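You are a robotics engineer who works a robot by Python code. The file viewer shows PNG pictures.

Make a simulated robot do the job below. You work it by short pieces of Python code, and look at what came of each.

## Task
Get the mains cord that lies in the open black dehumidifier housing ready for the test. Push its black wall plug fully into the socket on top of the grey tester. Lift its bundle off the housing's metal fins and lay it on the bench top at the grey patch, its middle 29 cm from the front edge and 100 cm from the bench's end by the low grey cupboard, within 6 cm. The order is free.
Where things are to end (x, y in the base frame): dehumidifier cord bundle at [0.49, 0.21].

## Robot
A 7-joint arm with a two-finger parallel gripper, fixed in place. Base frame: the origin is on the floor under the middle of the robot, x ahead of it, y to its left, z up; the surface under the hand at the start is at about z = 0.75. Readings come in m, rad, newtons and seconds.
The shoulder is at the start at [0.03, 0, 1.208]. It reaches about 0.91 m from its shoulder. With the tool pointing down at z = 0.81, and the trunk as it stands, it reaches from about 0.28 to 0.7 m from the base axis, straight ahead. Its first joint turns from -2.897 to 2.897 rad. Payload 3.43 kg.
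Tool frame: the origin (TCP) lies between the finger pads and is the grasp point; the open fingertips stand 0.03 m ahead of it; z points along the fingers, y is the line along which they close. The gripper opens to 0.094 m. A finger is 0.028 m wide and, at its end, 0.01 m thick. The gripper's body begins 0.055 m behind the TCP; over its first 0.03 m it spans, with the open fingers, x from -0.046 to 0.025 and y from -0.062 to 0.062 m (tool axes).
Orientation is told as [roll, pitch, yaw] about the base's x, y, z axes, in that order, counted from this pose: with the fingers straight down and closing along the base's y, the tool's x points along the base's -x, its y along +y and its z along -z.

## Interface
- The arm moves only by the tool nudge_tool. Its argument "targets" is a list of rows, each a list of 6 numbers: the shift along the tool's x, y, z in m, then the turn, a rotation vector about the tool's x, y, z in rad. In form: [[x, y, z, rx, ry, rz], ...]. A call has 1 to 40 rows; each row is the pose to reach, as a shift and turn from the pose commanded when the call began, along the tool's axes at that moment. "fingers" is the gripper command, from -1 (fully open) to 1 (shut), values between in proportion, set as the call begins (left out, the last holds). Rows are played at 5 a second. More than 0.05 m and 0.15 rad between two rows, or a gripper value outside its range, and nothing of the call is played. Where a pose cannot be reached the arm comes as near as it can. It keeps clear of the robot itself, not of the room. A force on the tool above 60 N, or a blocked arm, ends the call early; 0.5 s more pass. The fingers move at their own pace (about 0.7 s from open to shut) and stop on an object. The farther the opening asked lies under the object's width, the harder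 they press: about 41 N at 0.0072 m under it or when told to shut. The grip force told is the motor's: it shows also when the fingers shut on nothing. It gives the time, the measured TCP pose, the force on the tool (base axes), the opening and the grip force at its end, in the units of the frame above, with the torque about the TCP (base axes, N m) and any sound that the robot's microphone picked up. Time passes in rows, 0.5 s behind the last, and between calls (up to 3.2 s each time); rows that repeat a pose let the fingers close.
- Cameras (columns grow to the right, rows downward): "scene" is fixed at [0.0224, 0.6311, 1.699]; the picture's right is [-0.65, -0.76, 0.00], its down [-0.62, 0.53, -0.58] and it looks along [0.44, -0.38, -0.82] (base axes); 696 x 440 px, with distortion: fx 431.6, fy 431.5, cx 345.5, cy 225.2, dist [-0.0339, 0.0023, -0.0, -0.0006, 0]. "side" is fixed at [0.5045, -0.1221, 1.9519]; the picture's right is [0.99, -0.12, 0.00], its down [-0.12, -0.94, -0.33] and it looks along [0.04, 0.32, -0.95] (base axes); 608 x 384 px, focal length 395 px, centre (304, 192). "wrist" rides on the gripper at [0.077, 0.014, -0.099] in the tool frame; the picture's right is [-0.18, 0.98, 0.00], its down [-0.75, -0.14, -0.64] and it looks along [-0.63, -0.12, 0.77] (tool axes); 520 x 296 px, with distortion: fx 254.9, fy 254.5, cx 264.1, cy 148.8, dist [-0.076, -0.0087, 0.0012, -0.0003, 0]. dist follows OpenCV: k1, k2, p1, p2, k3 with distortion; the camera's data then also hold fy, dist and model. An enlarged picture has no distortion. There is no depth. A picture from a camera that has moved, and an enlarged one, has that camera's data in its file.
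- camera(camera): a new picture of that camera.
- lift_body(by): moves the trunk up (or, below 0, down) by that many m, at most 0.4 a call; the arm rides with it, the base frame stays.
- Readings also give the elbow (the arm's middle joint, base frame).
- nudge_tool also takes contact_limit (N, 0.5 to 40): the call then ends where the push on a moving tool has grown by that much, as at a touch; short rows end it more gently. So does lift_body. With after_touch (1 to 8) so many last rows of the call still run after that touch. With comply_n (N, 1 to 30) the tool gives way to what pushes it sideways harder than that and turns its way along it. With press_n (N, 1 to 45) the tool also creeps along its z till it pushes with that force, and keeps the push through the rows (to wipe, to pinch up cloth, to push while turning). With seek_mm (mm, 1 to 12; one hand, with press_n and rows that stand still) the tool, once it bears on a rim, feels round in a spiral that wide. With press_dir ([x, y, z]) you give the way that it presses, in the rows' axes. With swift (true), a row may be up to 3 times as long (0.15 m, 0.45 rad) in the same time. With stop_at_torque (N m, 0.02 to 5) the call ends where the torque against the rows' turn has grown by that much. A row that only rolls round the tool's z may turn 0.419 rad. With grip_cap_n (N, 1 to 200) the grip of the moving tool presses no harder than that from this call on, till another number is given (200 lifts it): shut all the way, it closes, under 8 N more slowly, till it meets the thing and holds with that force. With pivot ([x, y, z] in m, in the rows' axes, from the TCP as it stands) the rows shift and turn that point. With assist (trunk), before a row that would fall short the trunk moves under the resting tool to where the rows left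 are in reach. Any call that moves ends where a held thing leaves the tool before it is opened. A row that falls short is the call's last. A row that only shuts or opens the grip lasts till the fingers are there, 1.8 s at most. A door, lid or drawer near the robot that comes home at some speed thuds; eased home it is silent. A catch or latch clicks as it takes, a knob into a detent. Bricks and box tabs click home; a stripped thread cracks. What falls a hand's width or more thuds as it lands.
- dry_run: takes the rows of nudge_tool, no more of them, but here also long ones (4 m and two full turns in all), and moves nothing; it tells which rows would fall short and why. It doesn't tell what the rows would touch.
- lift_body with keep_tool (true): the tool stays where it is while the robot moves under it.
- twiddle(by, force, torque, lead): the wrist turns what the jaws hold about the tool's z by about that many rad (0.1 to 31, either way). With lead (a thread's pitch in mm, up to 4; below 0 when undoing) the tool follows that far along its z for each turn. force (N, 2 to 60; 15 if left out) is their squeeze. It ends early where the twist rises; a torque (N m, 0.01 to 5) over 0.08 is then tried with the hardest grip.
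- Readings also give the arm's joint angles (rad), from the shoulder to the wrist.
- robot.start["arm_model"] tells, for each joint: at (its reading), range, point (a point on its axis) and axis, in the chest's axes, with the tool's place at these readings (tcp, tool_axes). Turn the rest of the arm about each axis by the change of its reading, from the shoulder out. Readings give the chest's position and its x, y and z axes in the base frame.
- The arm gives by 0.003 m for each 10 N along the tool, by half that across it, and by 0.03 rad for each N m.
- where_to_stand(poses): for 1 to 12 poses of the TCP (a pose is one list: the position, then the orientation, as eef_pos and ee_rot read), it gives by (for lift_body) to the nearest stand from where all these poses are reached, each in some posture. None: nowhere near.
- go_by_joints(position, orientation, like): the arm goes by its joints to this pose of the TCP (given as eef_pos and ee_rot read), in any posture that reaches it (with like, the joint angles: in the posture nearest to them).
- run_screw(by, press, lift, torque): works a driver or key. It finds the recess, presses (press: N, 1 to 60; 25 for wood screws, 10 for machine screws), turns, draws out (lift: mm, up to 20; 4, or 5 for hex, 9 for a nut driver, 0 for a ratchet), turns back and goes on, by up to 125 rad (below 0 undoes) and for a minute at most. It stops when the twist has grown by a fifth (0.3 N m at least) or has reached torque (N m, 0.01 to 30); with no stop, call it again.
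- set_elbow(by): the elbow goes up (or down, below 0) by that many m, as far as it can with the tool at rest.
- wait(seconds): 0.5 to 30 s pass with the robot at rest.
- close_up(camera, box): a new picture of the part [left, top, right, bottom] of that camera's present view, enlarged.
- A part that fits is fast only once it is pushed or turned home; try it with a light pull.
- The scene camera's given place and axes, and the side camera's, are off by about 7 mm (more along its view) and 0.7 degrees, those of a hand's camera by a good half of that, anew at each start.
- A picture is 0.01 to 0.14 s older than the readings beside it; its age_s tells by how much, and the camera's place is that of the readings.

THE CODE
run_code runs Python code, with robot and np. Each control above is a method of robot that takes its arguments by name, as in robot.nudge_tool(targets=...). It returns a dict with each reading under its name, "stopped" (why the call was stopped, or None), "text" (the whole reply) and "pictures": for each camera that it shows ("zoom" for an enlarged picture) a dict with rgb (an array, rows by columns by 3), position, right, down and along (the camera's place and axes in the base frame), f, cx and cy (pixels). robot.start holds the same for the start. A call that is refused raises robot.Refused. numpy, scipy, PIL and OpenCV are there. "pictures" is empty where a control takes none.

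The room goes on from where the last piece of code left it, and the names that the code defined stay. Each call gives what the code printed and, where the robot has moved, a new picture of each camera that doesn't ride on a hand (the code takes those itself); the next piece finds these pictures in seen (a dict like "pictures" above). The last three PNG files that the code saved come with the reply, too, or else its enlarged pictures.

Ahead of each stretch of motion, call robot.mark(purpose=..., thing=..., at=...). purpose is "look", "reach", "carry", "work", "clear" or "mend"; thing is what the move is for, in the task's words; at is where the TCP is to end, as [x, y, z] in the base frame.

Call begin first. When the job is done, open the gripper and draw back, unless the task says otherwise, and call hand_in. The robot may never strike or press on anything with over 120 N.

Request:
begin()

```text
The code runs in /workdir/runs/start0.
clock: 0.0
eef_pos: [0.4044, 0.1525, 1.1528]
ee_rot: [-0.001, 0.0, 0.0]
ft_force: [1.0, 0.4, -0.2]
wrist_torque: [0.03, -0.02, -0.01]
gripper_width: 0.094
gripper_force: 0.0
joint angles: [-0.349, 0.25, 0.044, 2.042, -0.016, 0.852, 0.401]
elbow: [0.1487, 0.0461, 1.5534]
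trunk travel left (down, up): [-0.217, 0.373]
chest position: [0.001, 0.0016, 1.2079]
chest axes: [[1.0, 0.0004, -0.0002], [-0.0004, 1.0, -0.0001], [0.0002, 0.0001, 1.0]]
at 0 s; pictures: scene, side
```

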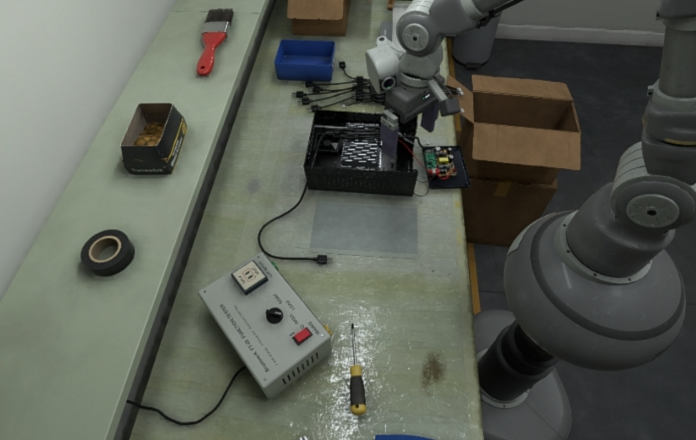

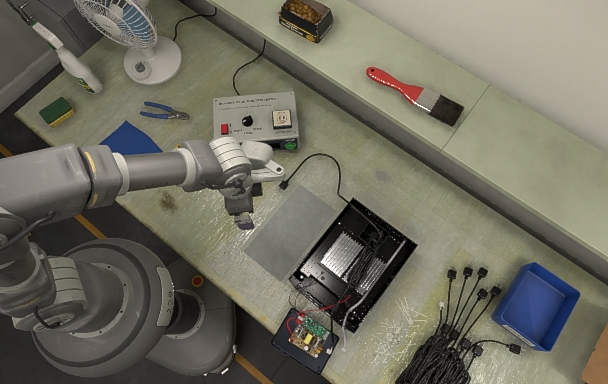

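```python
import numpy as np, cv2
from PIL import Image
print(robot.start.keys())
print(robot.start['arm_model'])
def save(p,name,scale=1):
    im=Image.fromarray(np.asarray(p['rgb']).astype(np.uint8))
    if scale!=1: im=im.resize((int(im.width*scale),int(im.height*scale)),Image.LANCZOS)
    im.save(name)
a=robot.close_up(camera='side',box=[270,180,430,350]); Z1=a['pictures']['zoom']; save(Z1,'a.png')
print(a['text'],{k:v for k,v in Z1.items() if k!='rgb'},Z1['rgb'].shape)
a=robot.close_up(camera='scene',box=[290,95,440,205]); Z2=a['pictures']['zoom']; save(Z2,'b.png')
a=robot.camera(camera='wrist'); W0=a['pictures']['wrist']; save(W0,'c.png',2)
print({k:v for k,v in W0.items() if k!='rgb'})
```

```text
dict_keys(['stopped', 'text', 'clock', 'eef_pos', 'ee_rot', 'ft_force', 'wrist_torque', 'gripper_width', 'gripper_force', 'joint angles', 'elbow', 'trunk travel left (down, up)', 'chest position', 'chest axes', 'pictures', 'arm_model'])
{'at': [-0.34976, 0.24888, 0.04433, 2.04186, -0.01484, 0.85102, 0.4023], 'range': [[-2.86234, 2.86234], [-1.46608, 2.05949], [-2.56563, 2.56563], [0.03491, 2.56563], [-2.86234, 2.86234], [-2.00713, 2.00713], [-3.00197, 3.00197]], 'point': [[0.0298, -0.0001, -0.1654], [0.0298, -0.0001, 0.0002], [0.055, 0.0091, 0.1061], [0.1475, 0.0446, 0.3438], [0.2449, 0.0855, 0.3012], [0.403, 0.1528, 0.1507], [0.4031, 0.1527, 0.0807]], 'axis': [[0.0002, 0.0001, -1.0], [-0.3427, 0.9394, 0.0], [0.2312, 0.0843, 0.9693], [-0.3827, 0.9238, 0.0109], [0.6922, 0.2945, -0.6589], [-0.3917, 0.9201, -0.0003], [0.0006, -0.0001, -1.0]], 'slides': [False, False, False, False, False, False, False], 'tcp': [0.4031, 0.1527, -0.0543], 'tool_axes': [[-1.0, -0.0003, -0.0006], [-0.0003, 1.0, -0.0001], [0.0006, -0.0001, -1.0]]}
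2.26 times; it has an f, cx and cy of its own {'position': array([ 0.5045, -0.1221,  1.9519]), 'right': array([ 0.9926, -0.1217,  0.    ]), 'down': array([-0.115 , -0.9382, -0.3265]), 'along': array([ 0.0397,  0.3241, -0.9452]), 'f': 891.9, 'cx': 200.1, 'cy': 27.1, 'age_s': 0.028} (384, 608, 3)
{'position': array([0.3262, 0.1662, 1.2518]), 'right': array([0.1827, 0.9831, 0.0012]), 'down': array([ 0.7545, -0.1411,  0.641 ]), 'along': array([ 0.6304, -0.1162, -0.7675]), 'f': 254.9, 'cx': 264.1, 'cy': 148.8, 'fy': 254.5, 'dist': array([-0.076 , -0.0087,  0.0012, -0.0003,  0.    ]), 'model': 'radial', 'age_s': 0.036}
at 0 s; pictures: a.png, b.png, c.png
```

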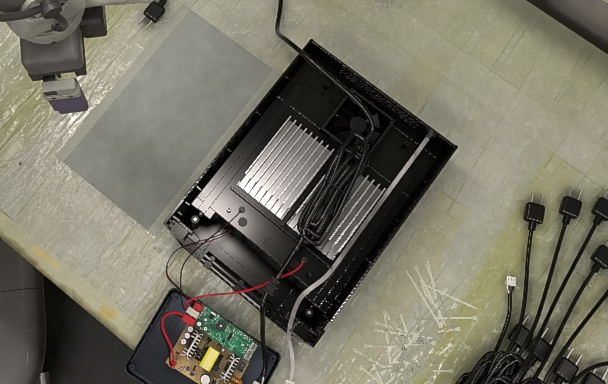

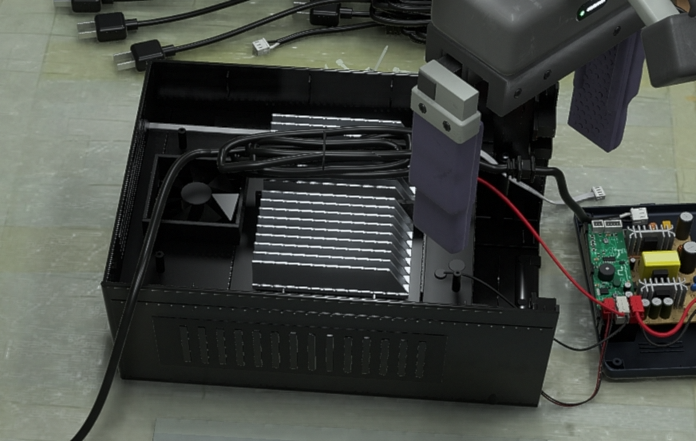

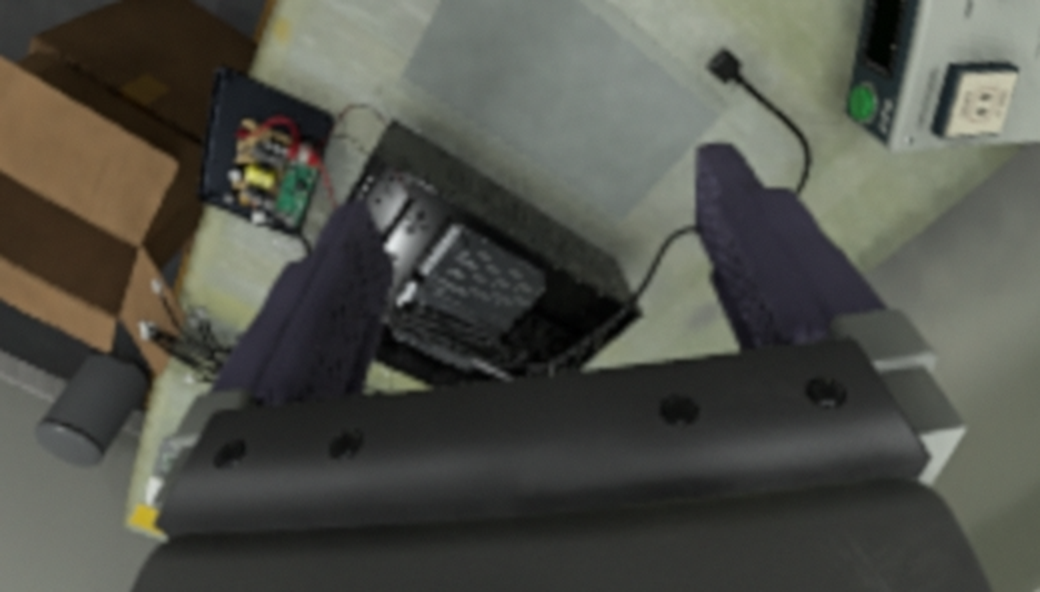

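```python
def zoom(cam,box,name=None,scale=1):
    a=robot.close_up(camera=cam,box=box); p=a['pictures']['zoom']
    if name: save(p,name,scale)
    return p
P1=zoom('side',[250,140,350,204],'a.png',2)
P2=zoom('scene',[280,235,356,283],'b.png',1.5)
P3=zoom('scene',[215,250,291,298],'c.png',1.5)
for p in (P1,P2,P3): print({k:v for k,v in p.items() if k!='rgb'})
```

```text
{'position': array([ 0.5045, -0.1221,  1.9519]), 'right': array([ 0.9926, -0.1217,  0.    ]), 'down': array([-0.115 , -0.9382, -0.3265]), 'along': array([ 0.0397,  0.3241, -0.9452]), 'f': 2369.2, 'cx': 328.0, 'cy': 312.0, 'age_s': 0.028}
{'position': array([0.0224, 0.6311, 1.699 ]), 'right': array([-0.6517, -0.7585,  0.    ]), 'down': array([-0.6196,  0.5324, -0.5767]), 'along': array([ 0.4374, -0.3758, -0.817 ]), 'f': 3946.7, 'cx': 599.7, 'cy': -89.4, 'age_s': 0.042}
{'position': array([0.0224, 0.6311, 1.699 ]), 'right': array([-0.6517, -0.7585,  0.    ]), 'down': array([-0.6196,  0.5324, -0.5767]), 'along': array([ 0.4374, -0.3758, -0.817 ]), 'f': 3929.2, 'cx': 1191.8, 'cy': -225.1, 'age_s': 0.042}
at 0 s; pictures: a.png, b.png, c.png
```

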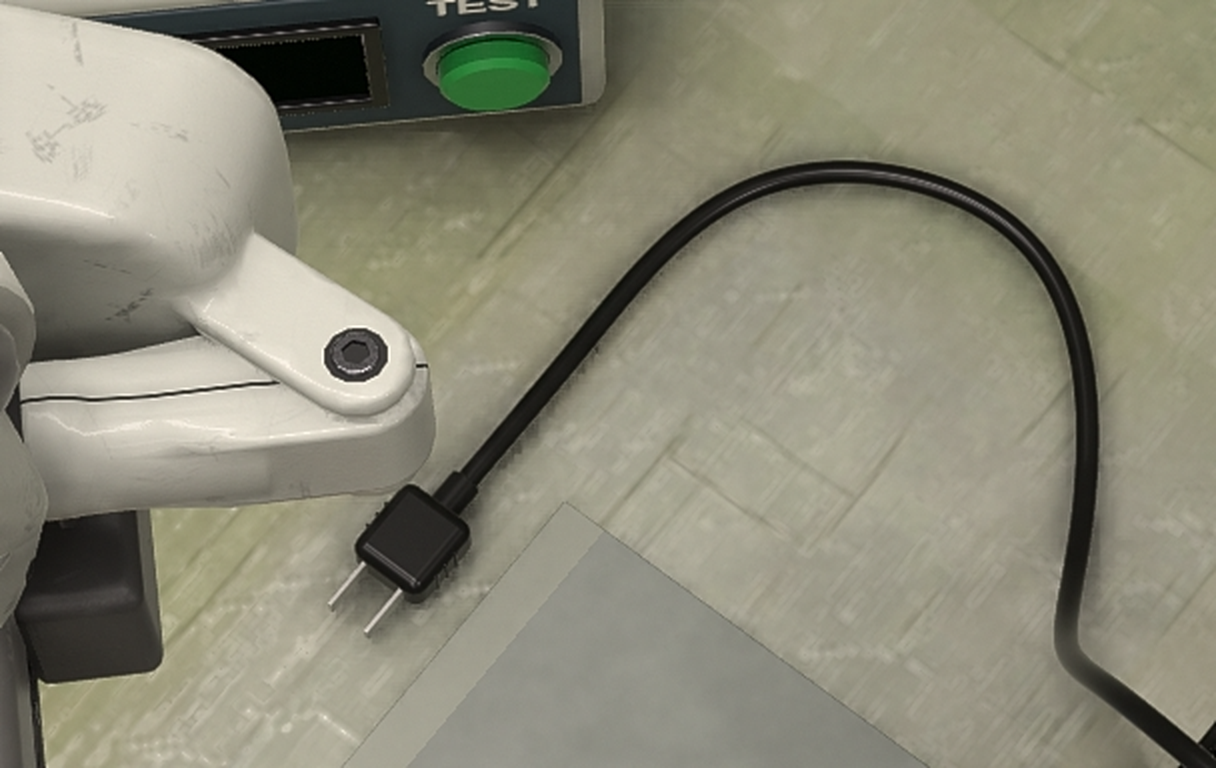

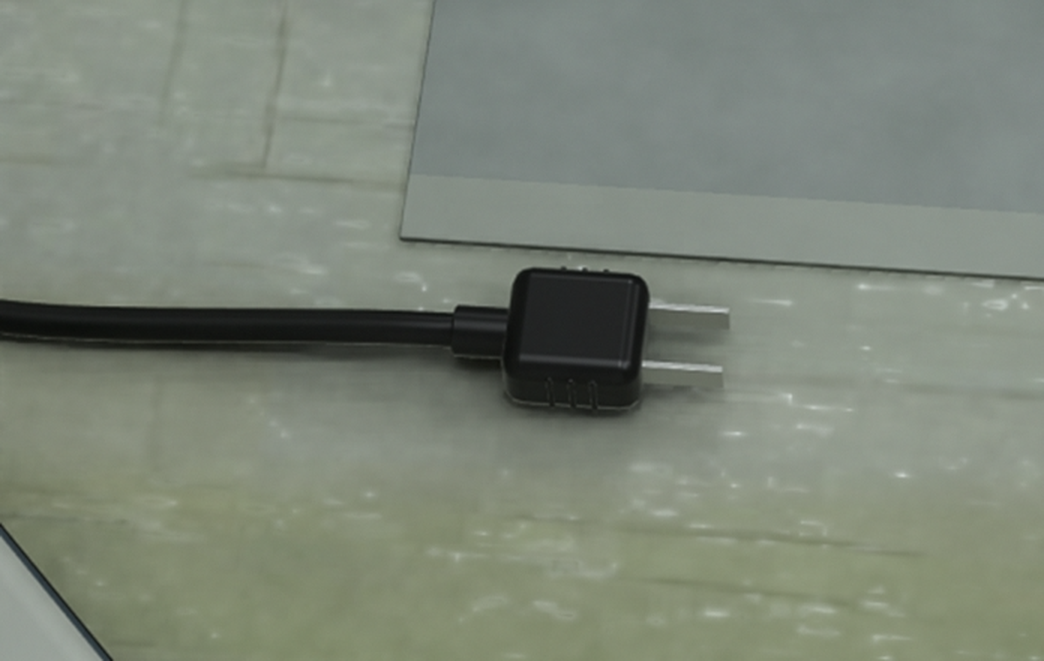

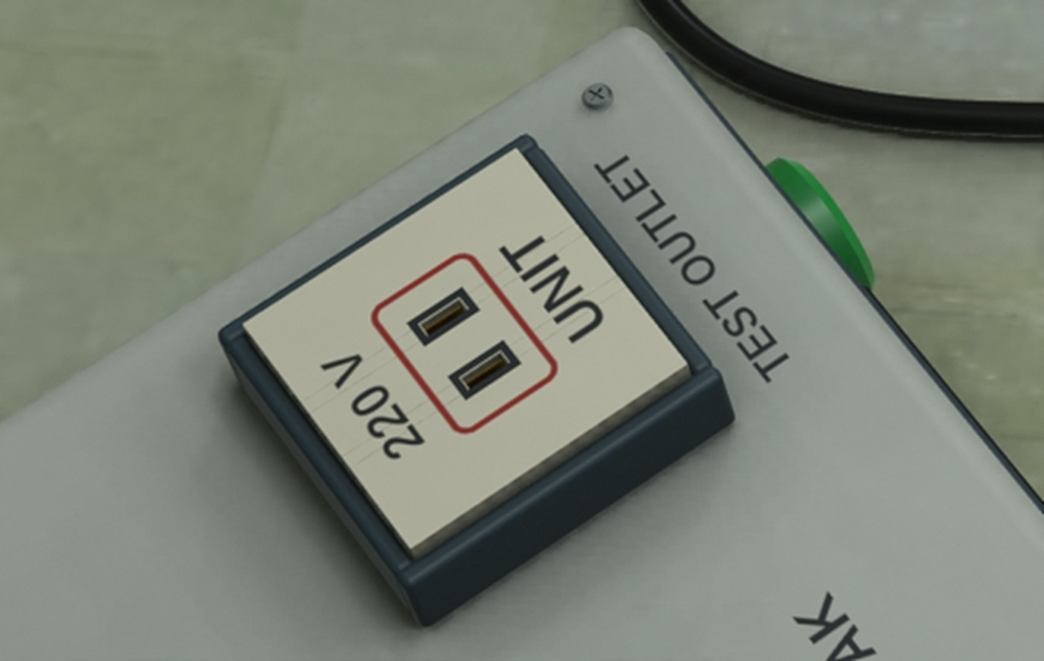

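```python
P4=zoom('side',[250,100,314,140],'a.png',2)
P5=zoom('side',[256,165,320,205],'b.png',2)
P6=zoom('wrist',[330,0,520,108],'c.png',2)
for p in (P4,P5,P6): print({k:v for k,v in p.items() if k!='rgb'},p['rgb'].shape)
```

```text
{'position': array([ 0.5045, -0.1221,  1.9519]), 'right': array([ 0.9926, -0.1217,  0.    ]), 'down': array([-0.115 , -0.9382, -0.3265]), 'along': array([ 0.0397,  0.3241, -0.9452]), 'f': 3751.2, 'cx': 513.0, 'cy': 876.0, 'age_s': 0.028} (384, 608, 3)
{'position': array([ 0.5045, -0.1221,  1.9519]), 'right': array([ 0.9926, -0.1217,  0.    ]), 'down': array([-0.115 , -0.9382, -0.3265]), 'along': array([ 0.0397,  0.3241, -0.9452]), 'f': 3751.2, 'cx': 456.0, 'cy': 258.5, 'age_s': 0.028} (384, 608, 3)
{'position': array([0.3262, 0.1662, 1.2518]), 'right': array([0.1827, 0.9831, 0.0012]), 'down': array([ 0.7545, -0.1411,  0.641 ]), 'along': array([ 0.6304, -0.1162, -0.7675]), 'f': 511.5, 'cx': -130.3, 'cy': 377.9, 'age_s': 0.036} (295, 520, 3)
at 0 s; pictures: a.png, b.png, c.png
```

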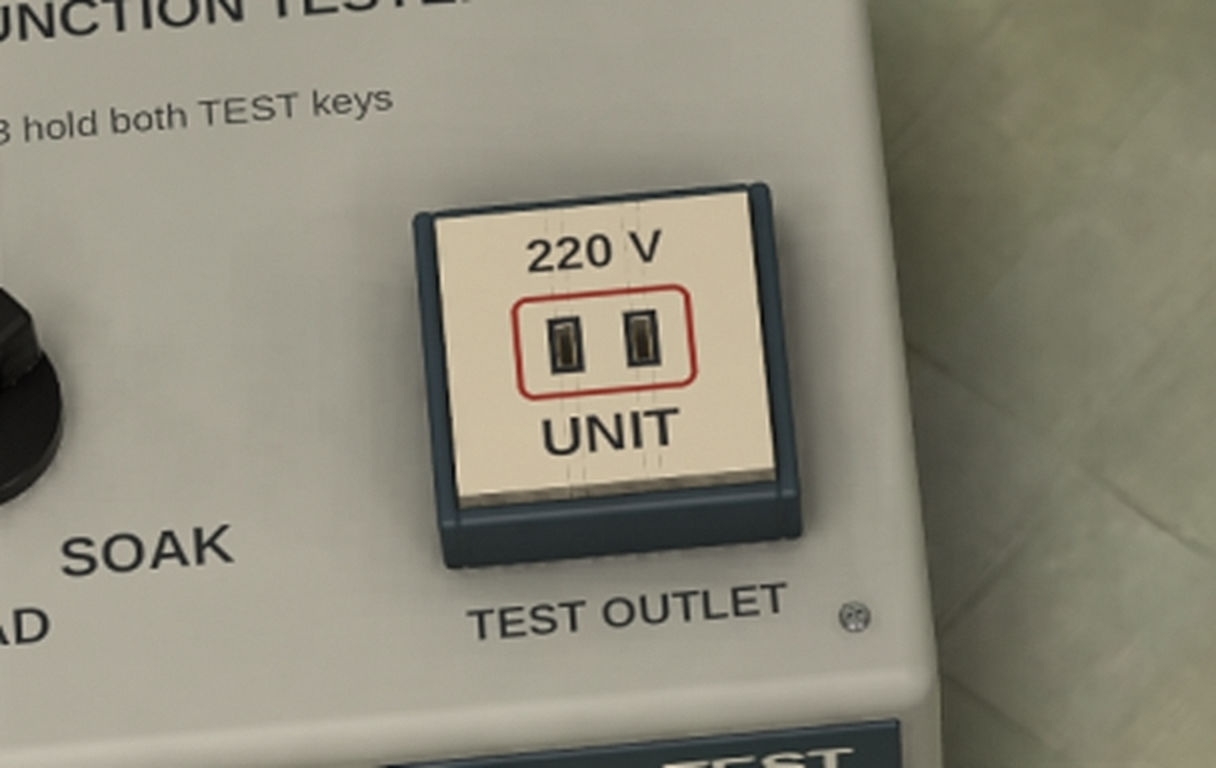

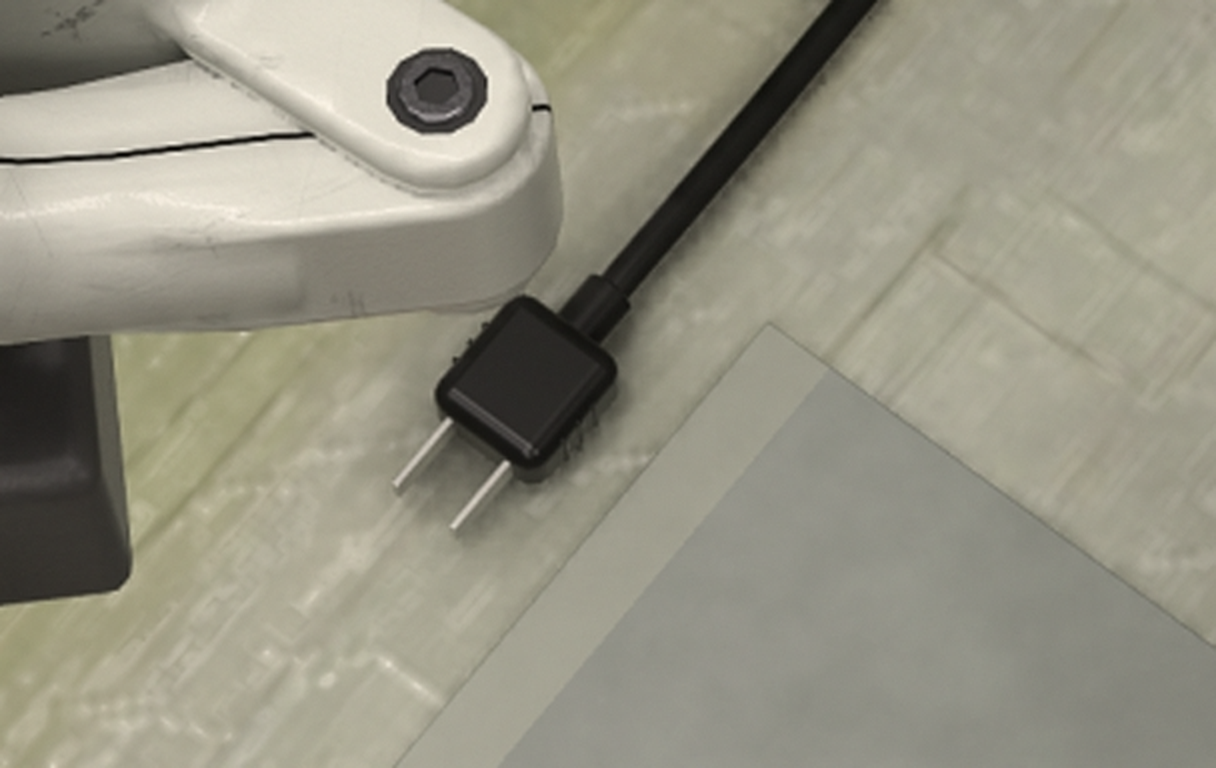

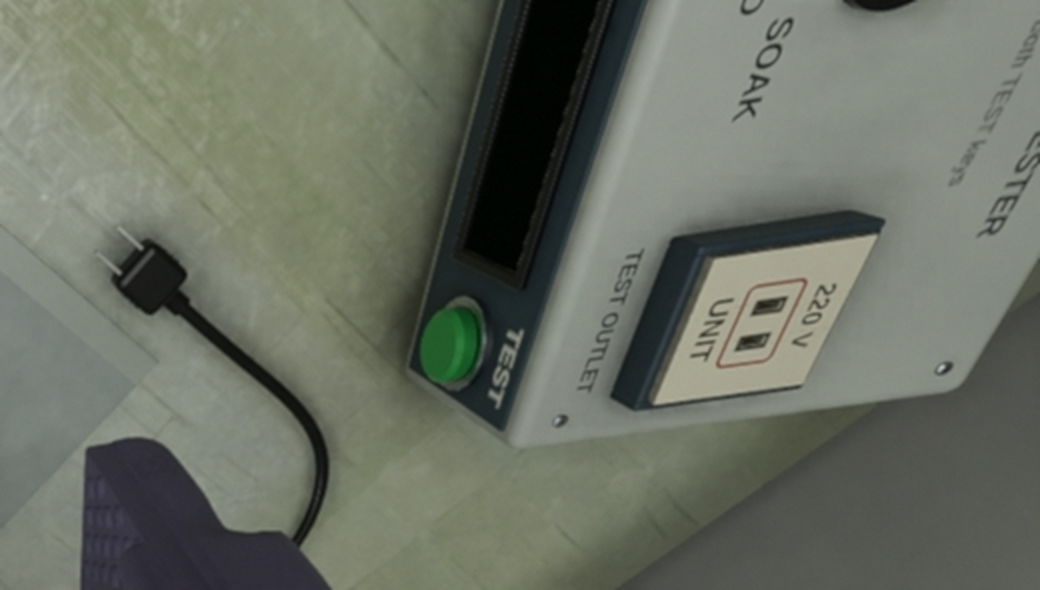

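```python
from scipy.spatial.transform import Rotation as Rot
from scipy.optimize import least_squares
def camR(p):
    R=np.stack([p['right'],p['down'],p['along']],1).astype(float)
    u,s,vt=np.linalg.svd(R); return u@vt
def norm_px(p,uv,s=1):
    u,v=(uv[0]+0.5)/s-0.5,(uv[1]+0.5)/s-0.5
    if 'dist' in p:
        K=np.array([[p['f'],0,p['cx']],[0,p.get('fy',p['f']),p['cy']],[0,0,1]])
        x=cv2.undistortPoints(np.array([[[u,v]]],float),K,np.array(p['dist']))[0,0]
        return x
    return np.array([(u-p['cx'])/p['f'],(v-p['cy'])/p['f']])
def ray(p,uv,s=1):
    x=norm_px(p,uv,s); d=camR(p)@np.array([x[0],x[1],1]); return np.array(p['position'],float),d/np.linalg.norm(d)
def onz(p,uv,z,s=1):
    o,d=ray(p,uv,s); return o+d*(z-o[2])/d[2]
def tri(rays):
    A=np.zeros((3,3));b=np.zeros(3)
    for o,d in rays:
        M=np.eye(3)-np.outer(d,d);A+=M;b+=M@o
    x=np.linalg.solve(A,b)
    return x,[np.linalg.norm(np.cross(x-o,d)) for o,d in rays]
def proj(p,X,s=1):
    c=camR(p).T@(np.array(X)-p['position']); x,y=c[0]/c[2],c[1]/c[2]
    if 'dist' in p:
        k1,k2,p1,p2,k3=p['dist']; r2=x*x+y*y; k=1+k1*r2+k2*r2*r2
        x,y=x*k+2*p1*x*y+p2*(r2+2*x*x), y*k+p1*(r2+2*y*y)+2*p2*x*y
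    return (np.array([p['f']*x+p['cx'],p.get('fy',p['f'])*y+p['cy']])+0.5)*s-0.5
np.set_printoptions(precision=4,suppress=True)
obs={
'sTL':[('side',P4,(436,219),2),('scene',P3,(413,549),1.5),('wrist',P6,(878,233),2)],
'sTR':[('side',P4,(747,192),2),('scene',P3,(243,328),1.5),('wrist',P6,(802,385),2)],
'sBR':[('side',P4,(774,467),2),('scene',P3,(517,148),1.5),('wrist',P6,(651,404),2)],
'sBL':[('side',P4,(459,496),2),('scene',P3,(690,364),1.5),('wrist',P6,(711,259),2)],
'slotL':[('side',P4,(566,345),2),('scene',P3,(485,370),1.5),('wrist',P6,(769,305),2)],
'slotR':[('side',P4,(642,338),2),('scene',P3,(443,316),1.5),('wrist',P6,(752,343),2)],
'screw':[('side',P4,(854,617),2),('scene',P3,(597,96),1.5),('wrist',P6,(560,420),2)],
'patch':[('side',P5,(769,322),2),('scene',P2,(400,238),1.5),('wrist',P6,(160,362),2)],
'tipA':[('side',P5,(396,486),2),('scene',P2,(722,370),1.5),('wrist',P6,(120,228),2)],
'tipB':[('side',P5,(453,527),2),('scene',P2,(729,311),1.5),('wrist',P6,(97,253),2)],
}
for k,v in obs.items():
    r=[ray(p,uv,s) for _,p,uv,s in v]
    x,e=tri(r); x2,e2=tri(r[:2]); print(k,x,np.array(e),x2,np.array(e2))
Q1=zoom('side',[310,205,410,315],'a.png',2)
Q2=zoom('scene',[300,108,400,172],'b.png',1.7)
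Q3=zoom('wrist',[160,50,340,200],'c.png',2.3)
```

```text
sTL [0.4812 0.5244 0.8728] [0.0051 0.005  0.004 ] [0.4831 0.5238 0.8668] [0.004 0.004]
sTR [0.5326 0.5235 0.8724] [0.0048 0.0054 0.0041] [0.5345 0.5229 0.8662] [0.004 0.004]
sBR [0.5313 0.4722 0.8722] [0.0049 0.0049 0.0038] [0.5332 0.4711 0.8673] [0.004 0.004]
sBL [0.4802 0.4734 0.8722] [0.0049 0.0049 0.0038] [0.4819 0.4724 0.867 ] [0.004 0.004]
slotL [0.5    0.4986 0.8729] [0.005  0.0048 0.0041] [0.5021 0.4978 0.8672] [0.0039 0.0039]
slotR [0.5127 0.4983 0.8731] [0.0048 0.005  0.004 ] [0.5145 0.4974 0.8673] [0.0039 0.0039]
screw [0.5415 0.4533 0.8545] [0.0051 0.0049 0.0043] [0.5437 0.4519 0.8496] [0.004 0.004]
patch [0.5291 0.3273 0.756 ] [0.0058 0.0065 0.0058] [0.5309 0.3244 0.7511] [0.0051 0.0051]
tipA [0.4636 0.3029 0.7645] [0.0058 0.0063 0.0059] [0.4651 0.2998 0.7598] [0.0048 0.0048]
tipB [0.4723 0.294  0.7644] [0.0057 0.0062 0.0055] [0.4738 0.2911 0.7604] [0.005 0.005]
at 0 s; pictures: a.png, b.png, c.png
```

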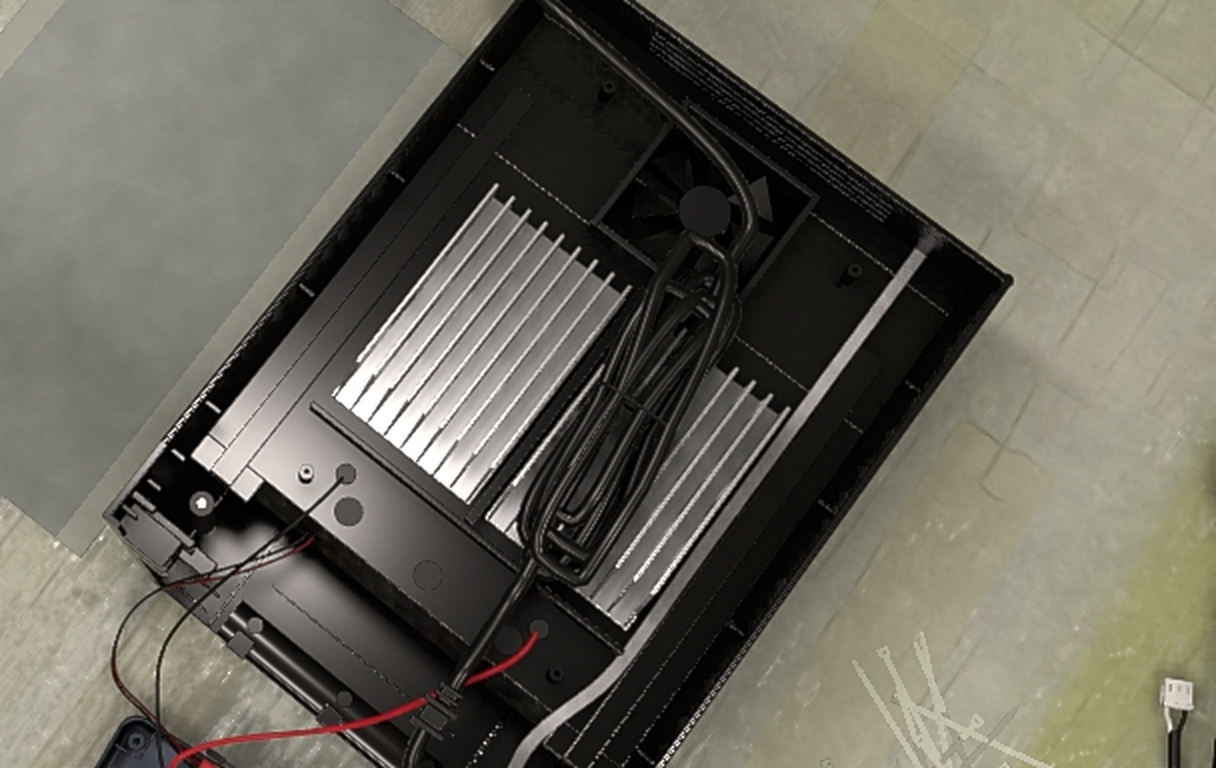

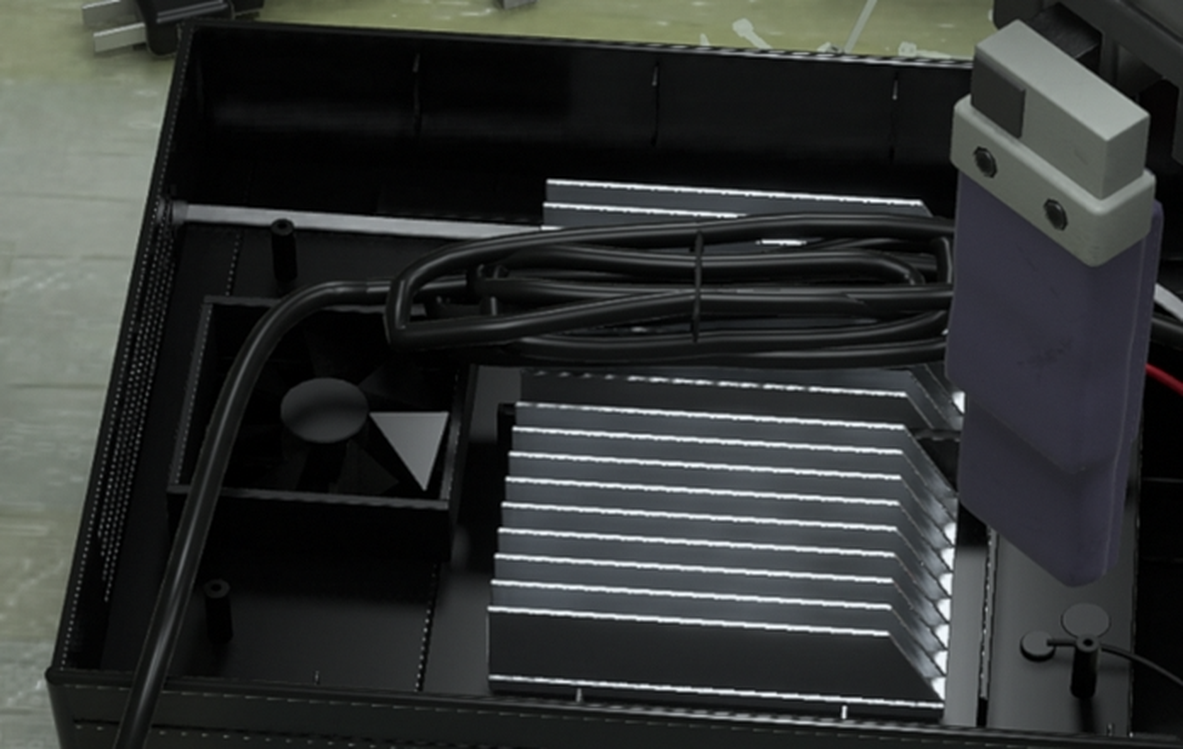

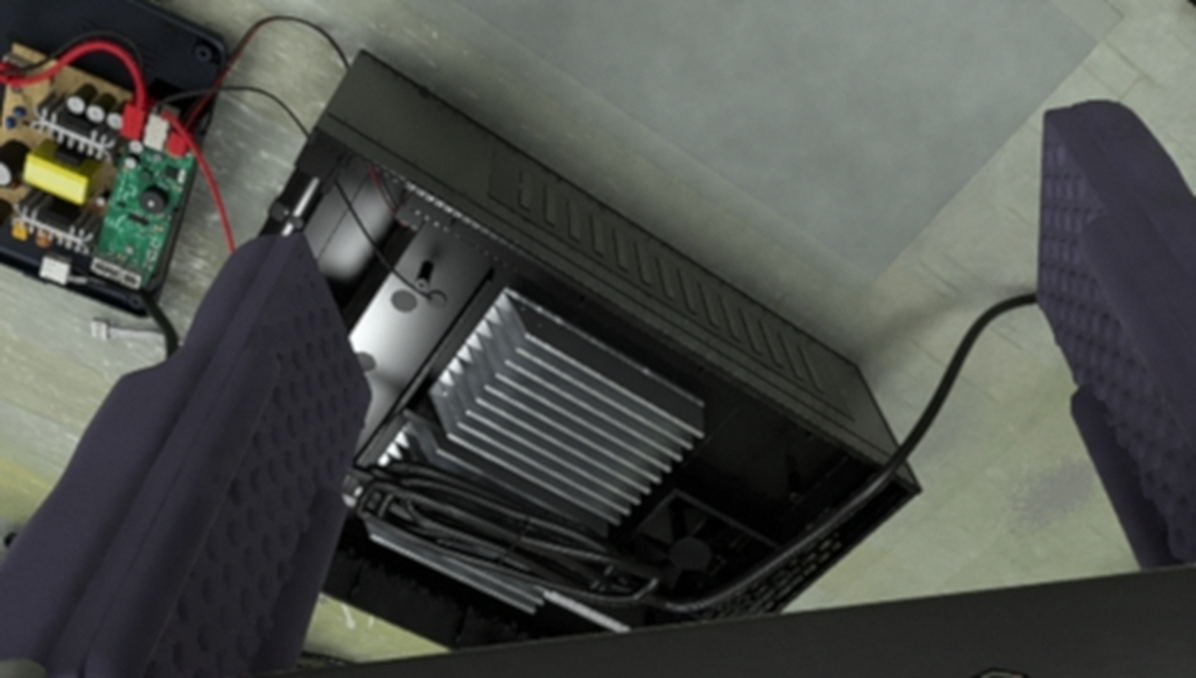

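```python
Q4=zoom('side',[280,285,380,365],'a.png',2)
Q5=zoom('scene',[392,125,482,195],'b.png',1.7)
Q6=zoom('wrist',[90,30,210,150],'c.png',2.3)
```

```text
at 0 s; pictures: a.png, b.png, c.png
```

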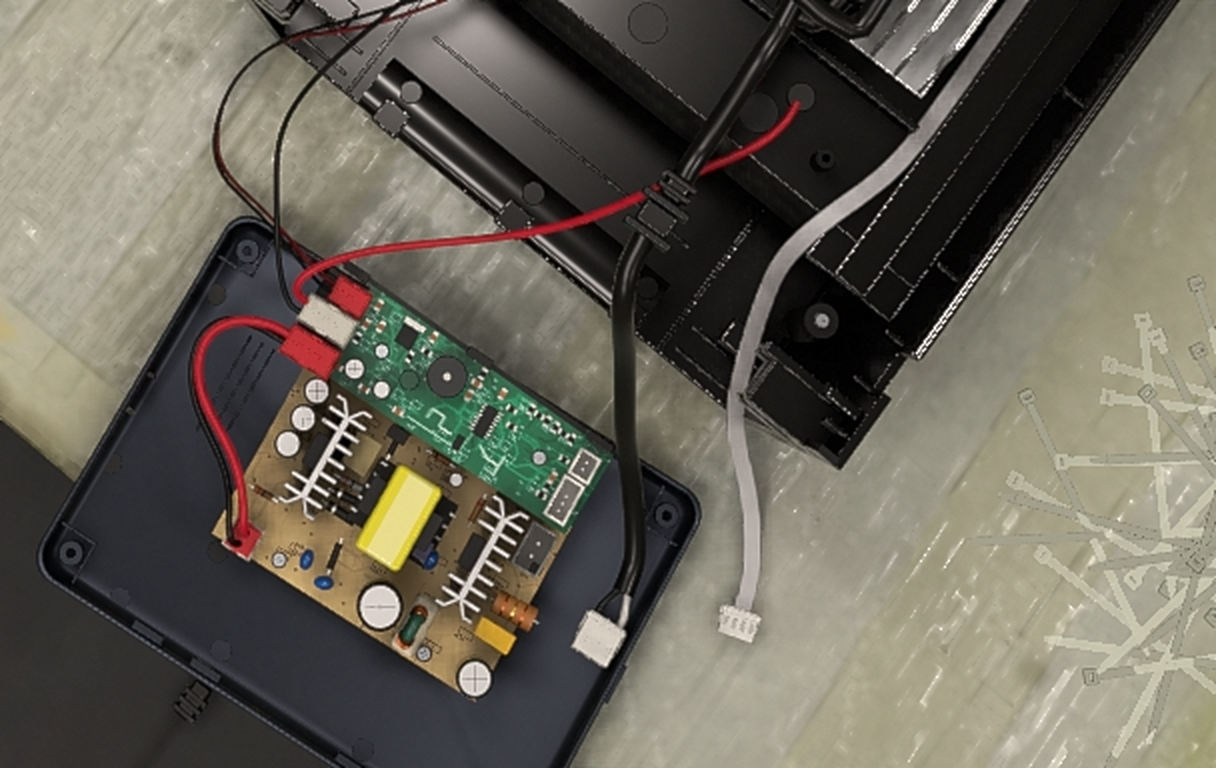

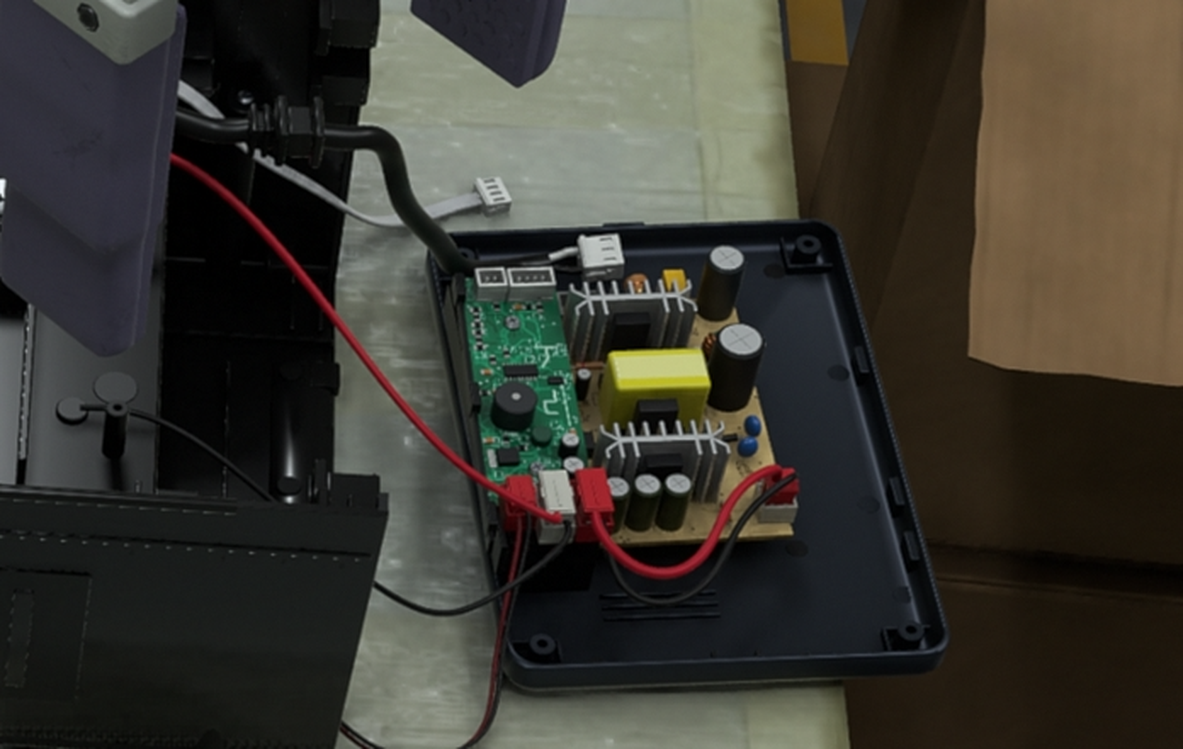

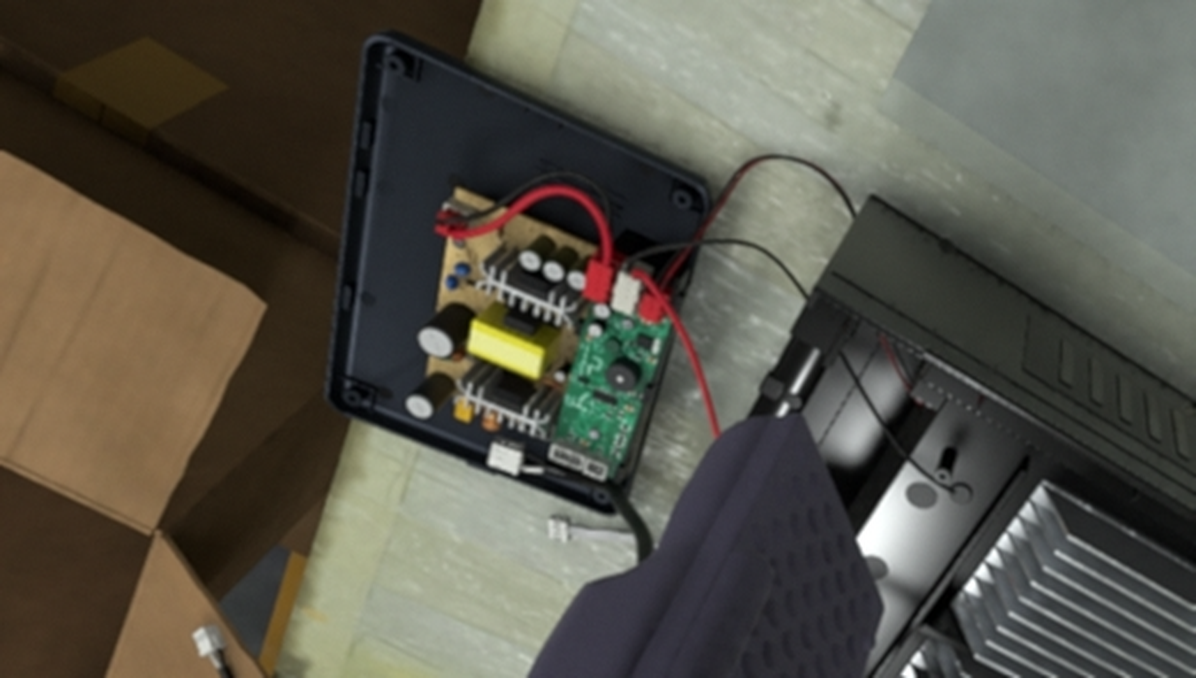

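```python
R0=np.diag([-1.,1,-1])
def Rof(rpy): return Rot.from_euler('xyz',rpy).as_matrix()@R0
def rpyof(R): return Rot.from_matrix(R@R0.T).as_euler('xyz')
S=robot.start
p0=np.array(S['eef_pos']);Rt0=Rof(S['ee_rot'])
FL=zoom('wrist',[95,90,235,210]); FR=zoom('wrist',[330,60,470,185])
def rectify(p,o,ex,ey,xr,yr,res,grid=None):
    xs=np.arange(xr[0],xr[1],res);ys=np.arange(yr[0],yr[1],res)
    X,Y=np.meshgrid(xs,ys)
    Pw=np.array(o)+X[...,None]*np.array(ex)+Y[...,None]*np.array(ey)
    c=(Pw-p['position'])@camR(p)
    x=c[...,0]/c[...,2];y=c[...,1]/c[...,2]
    if 'dist' in p:
        k1,k2,p1,p2,k3=p['dist']; r2=x*x+y*y; k=1+k1*r2+k2*r2*r2
        x,y=x*k+2*p1*x*y+p2*(r2+2*x*x), y*k+p1*(r2+2*y*y)+2*p2*x*y
    im=cv2.remap(np.asarray(p['rgb']).astype(np.uint8),(p['f']*x+p['cx']).astype(np.float32),(p.get('fy',p['f'])*y+p['cy']).astype(np.float32),cv2.INTER_CUBIC)
    im=(255*(im/255.)**0.7).astype(np.uint8)
    if grid:
        ov=im.copy()
        for g in np.arange(np.ceil(xr[0]/grid)*grid,xr[1],grid):
            u=int(round((g-xr[0])/res)); cv2.line(ov,(u,0),(u,len(ys)),(255,255,0),1); cv2.putText(ov,'%.0f'%(g*1000),(u+2,12),0,0.4,(255,0,0),1); cv2.putText(im,'%.0f'%(g*1000),(u+2,12),0,0.4,(255,0,0),1)
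        for g in np.arange(np.ceil(yr[0]/grid)*grid,yr[1],grid):
            u=int(round((g-yr[0])/res)); cv2.line(ov,(0,u),(len(xs),u),(255,255,0),1); cv2.putText(ov,'%.0f'%(g*1000),(2,u-2),0,0.4,(255,0,0),1); cv2.putText(im,'%.0f'%(g*1000),(2,u-2),0,0.4,(255,0,0),1)
        im=cv2.addWeighted(im,0.7,ov,0.3,0)
    return im
a=rectify(FL,p0+Rt0@[0,-0.047,0],Rt0[:,0],Rt0[:,2],(-0.03,0.03),(-0.05,0.04),0.000125,0.01)
b=rectify(FR,p0+Rt0@[0,0.047,0],Rt0[:,0],Rt0[:,2],(-0.03,0.03),(-0.05,0.04),0.000125,0.01)
Image.fromarray(np.hstack([a,b])).save('a.png')
G=zoom('scene',[350,20,490,140],'b.png',1.7)
C1=zoom('scene',[240,110,440,280],'c.png',1.7)
```

```text
at 0 s; pictures: a.png, b.png, c.png
```

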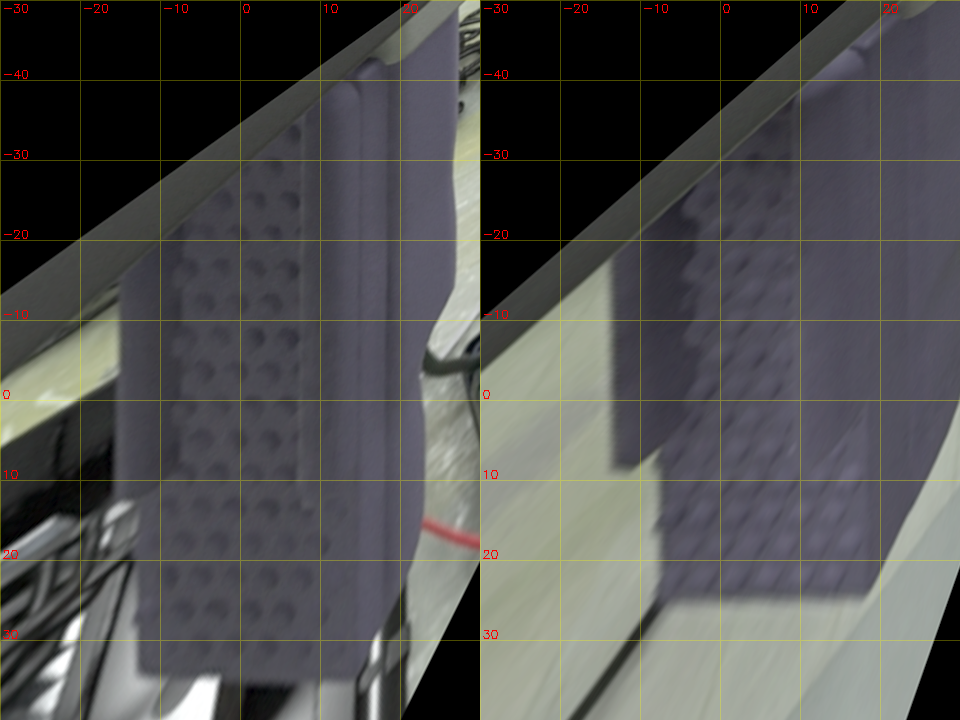

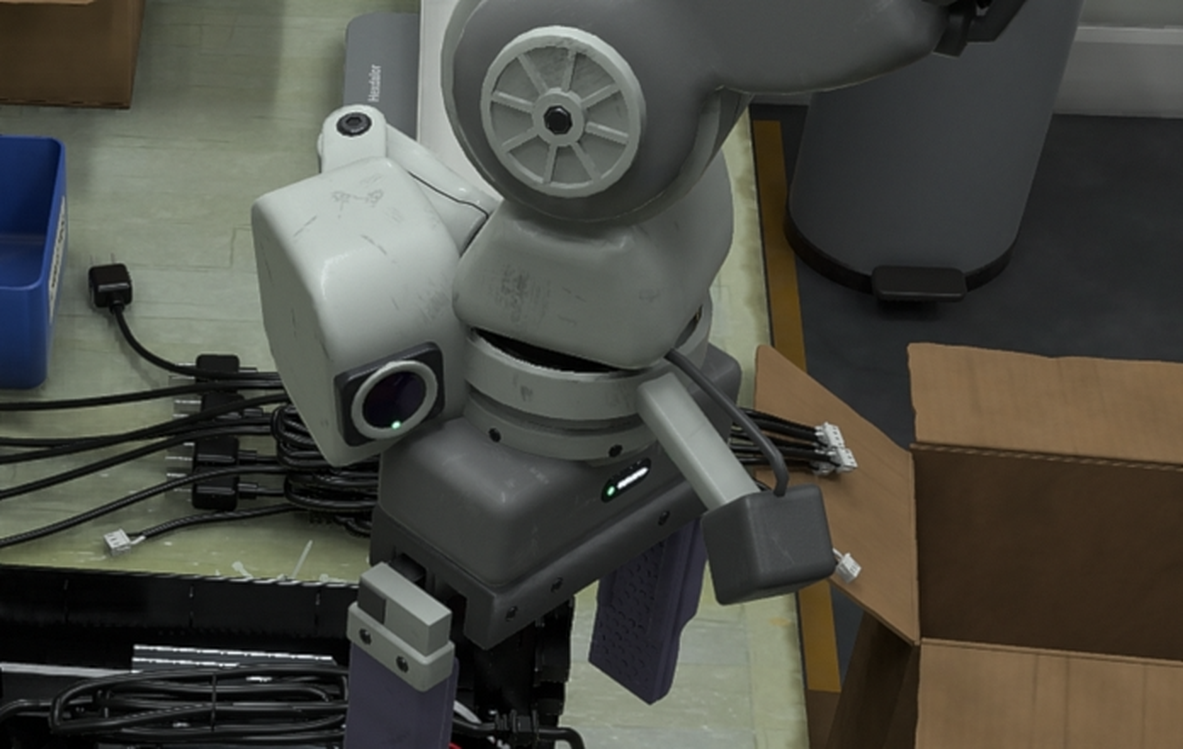

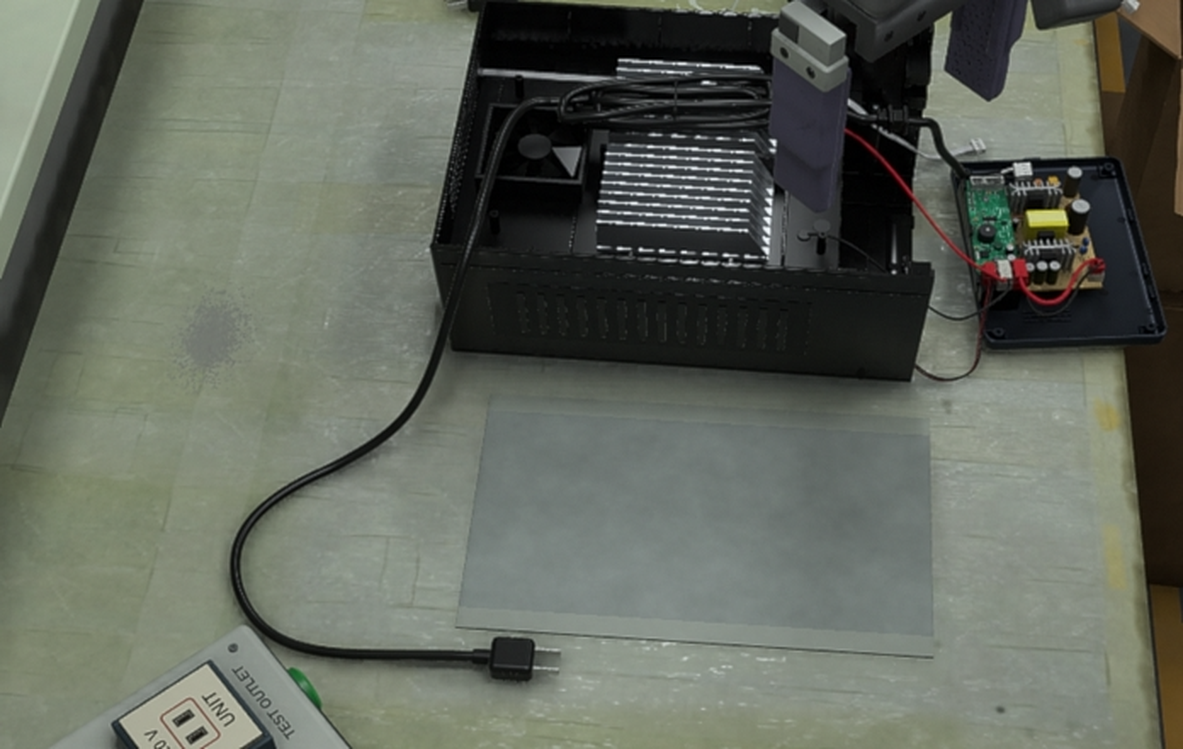

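```python
H1=zoom('side',[170,130,320,235],'a.png',2)
H2=zoom('scene',[372,85,472,165],'b.png',1.7)
H3=zoom('wrist',[60,50,500,296],'c.png',2.3)
```

```text
at 0 s; pictures: a.png, b.png, c.png
```

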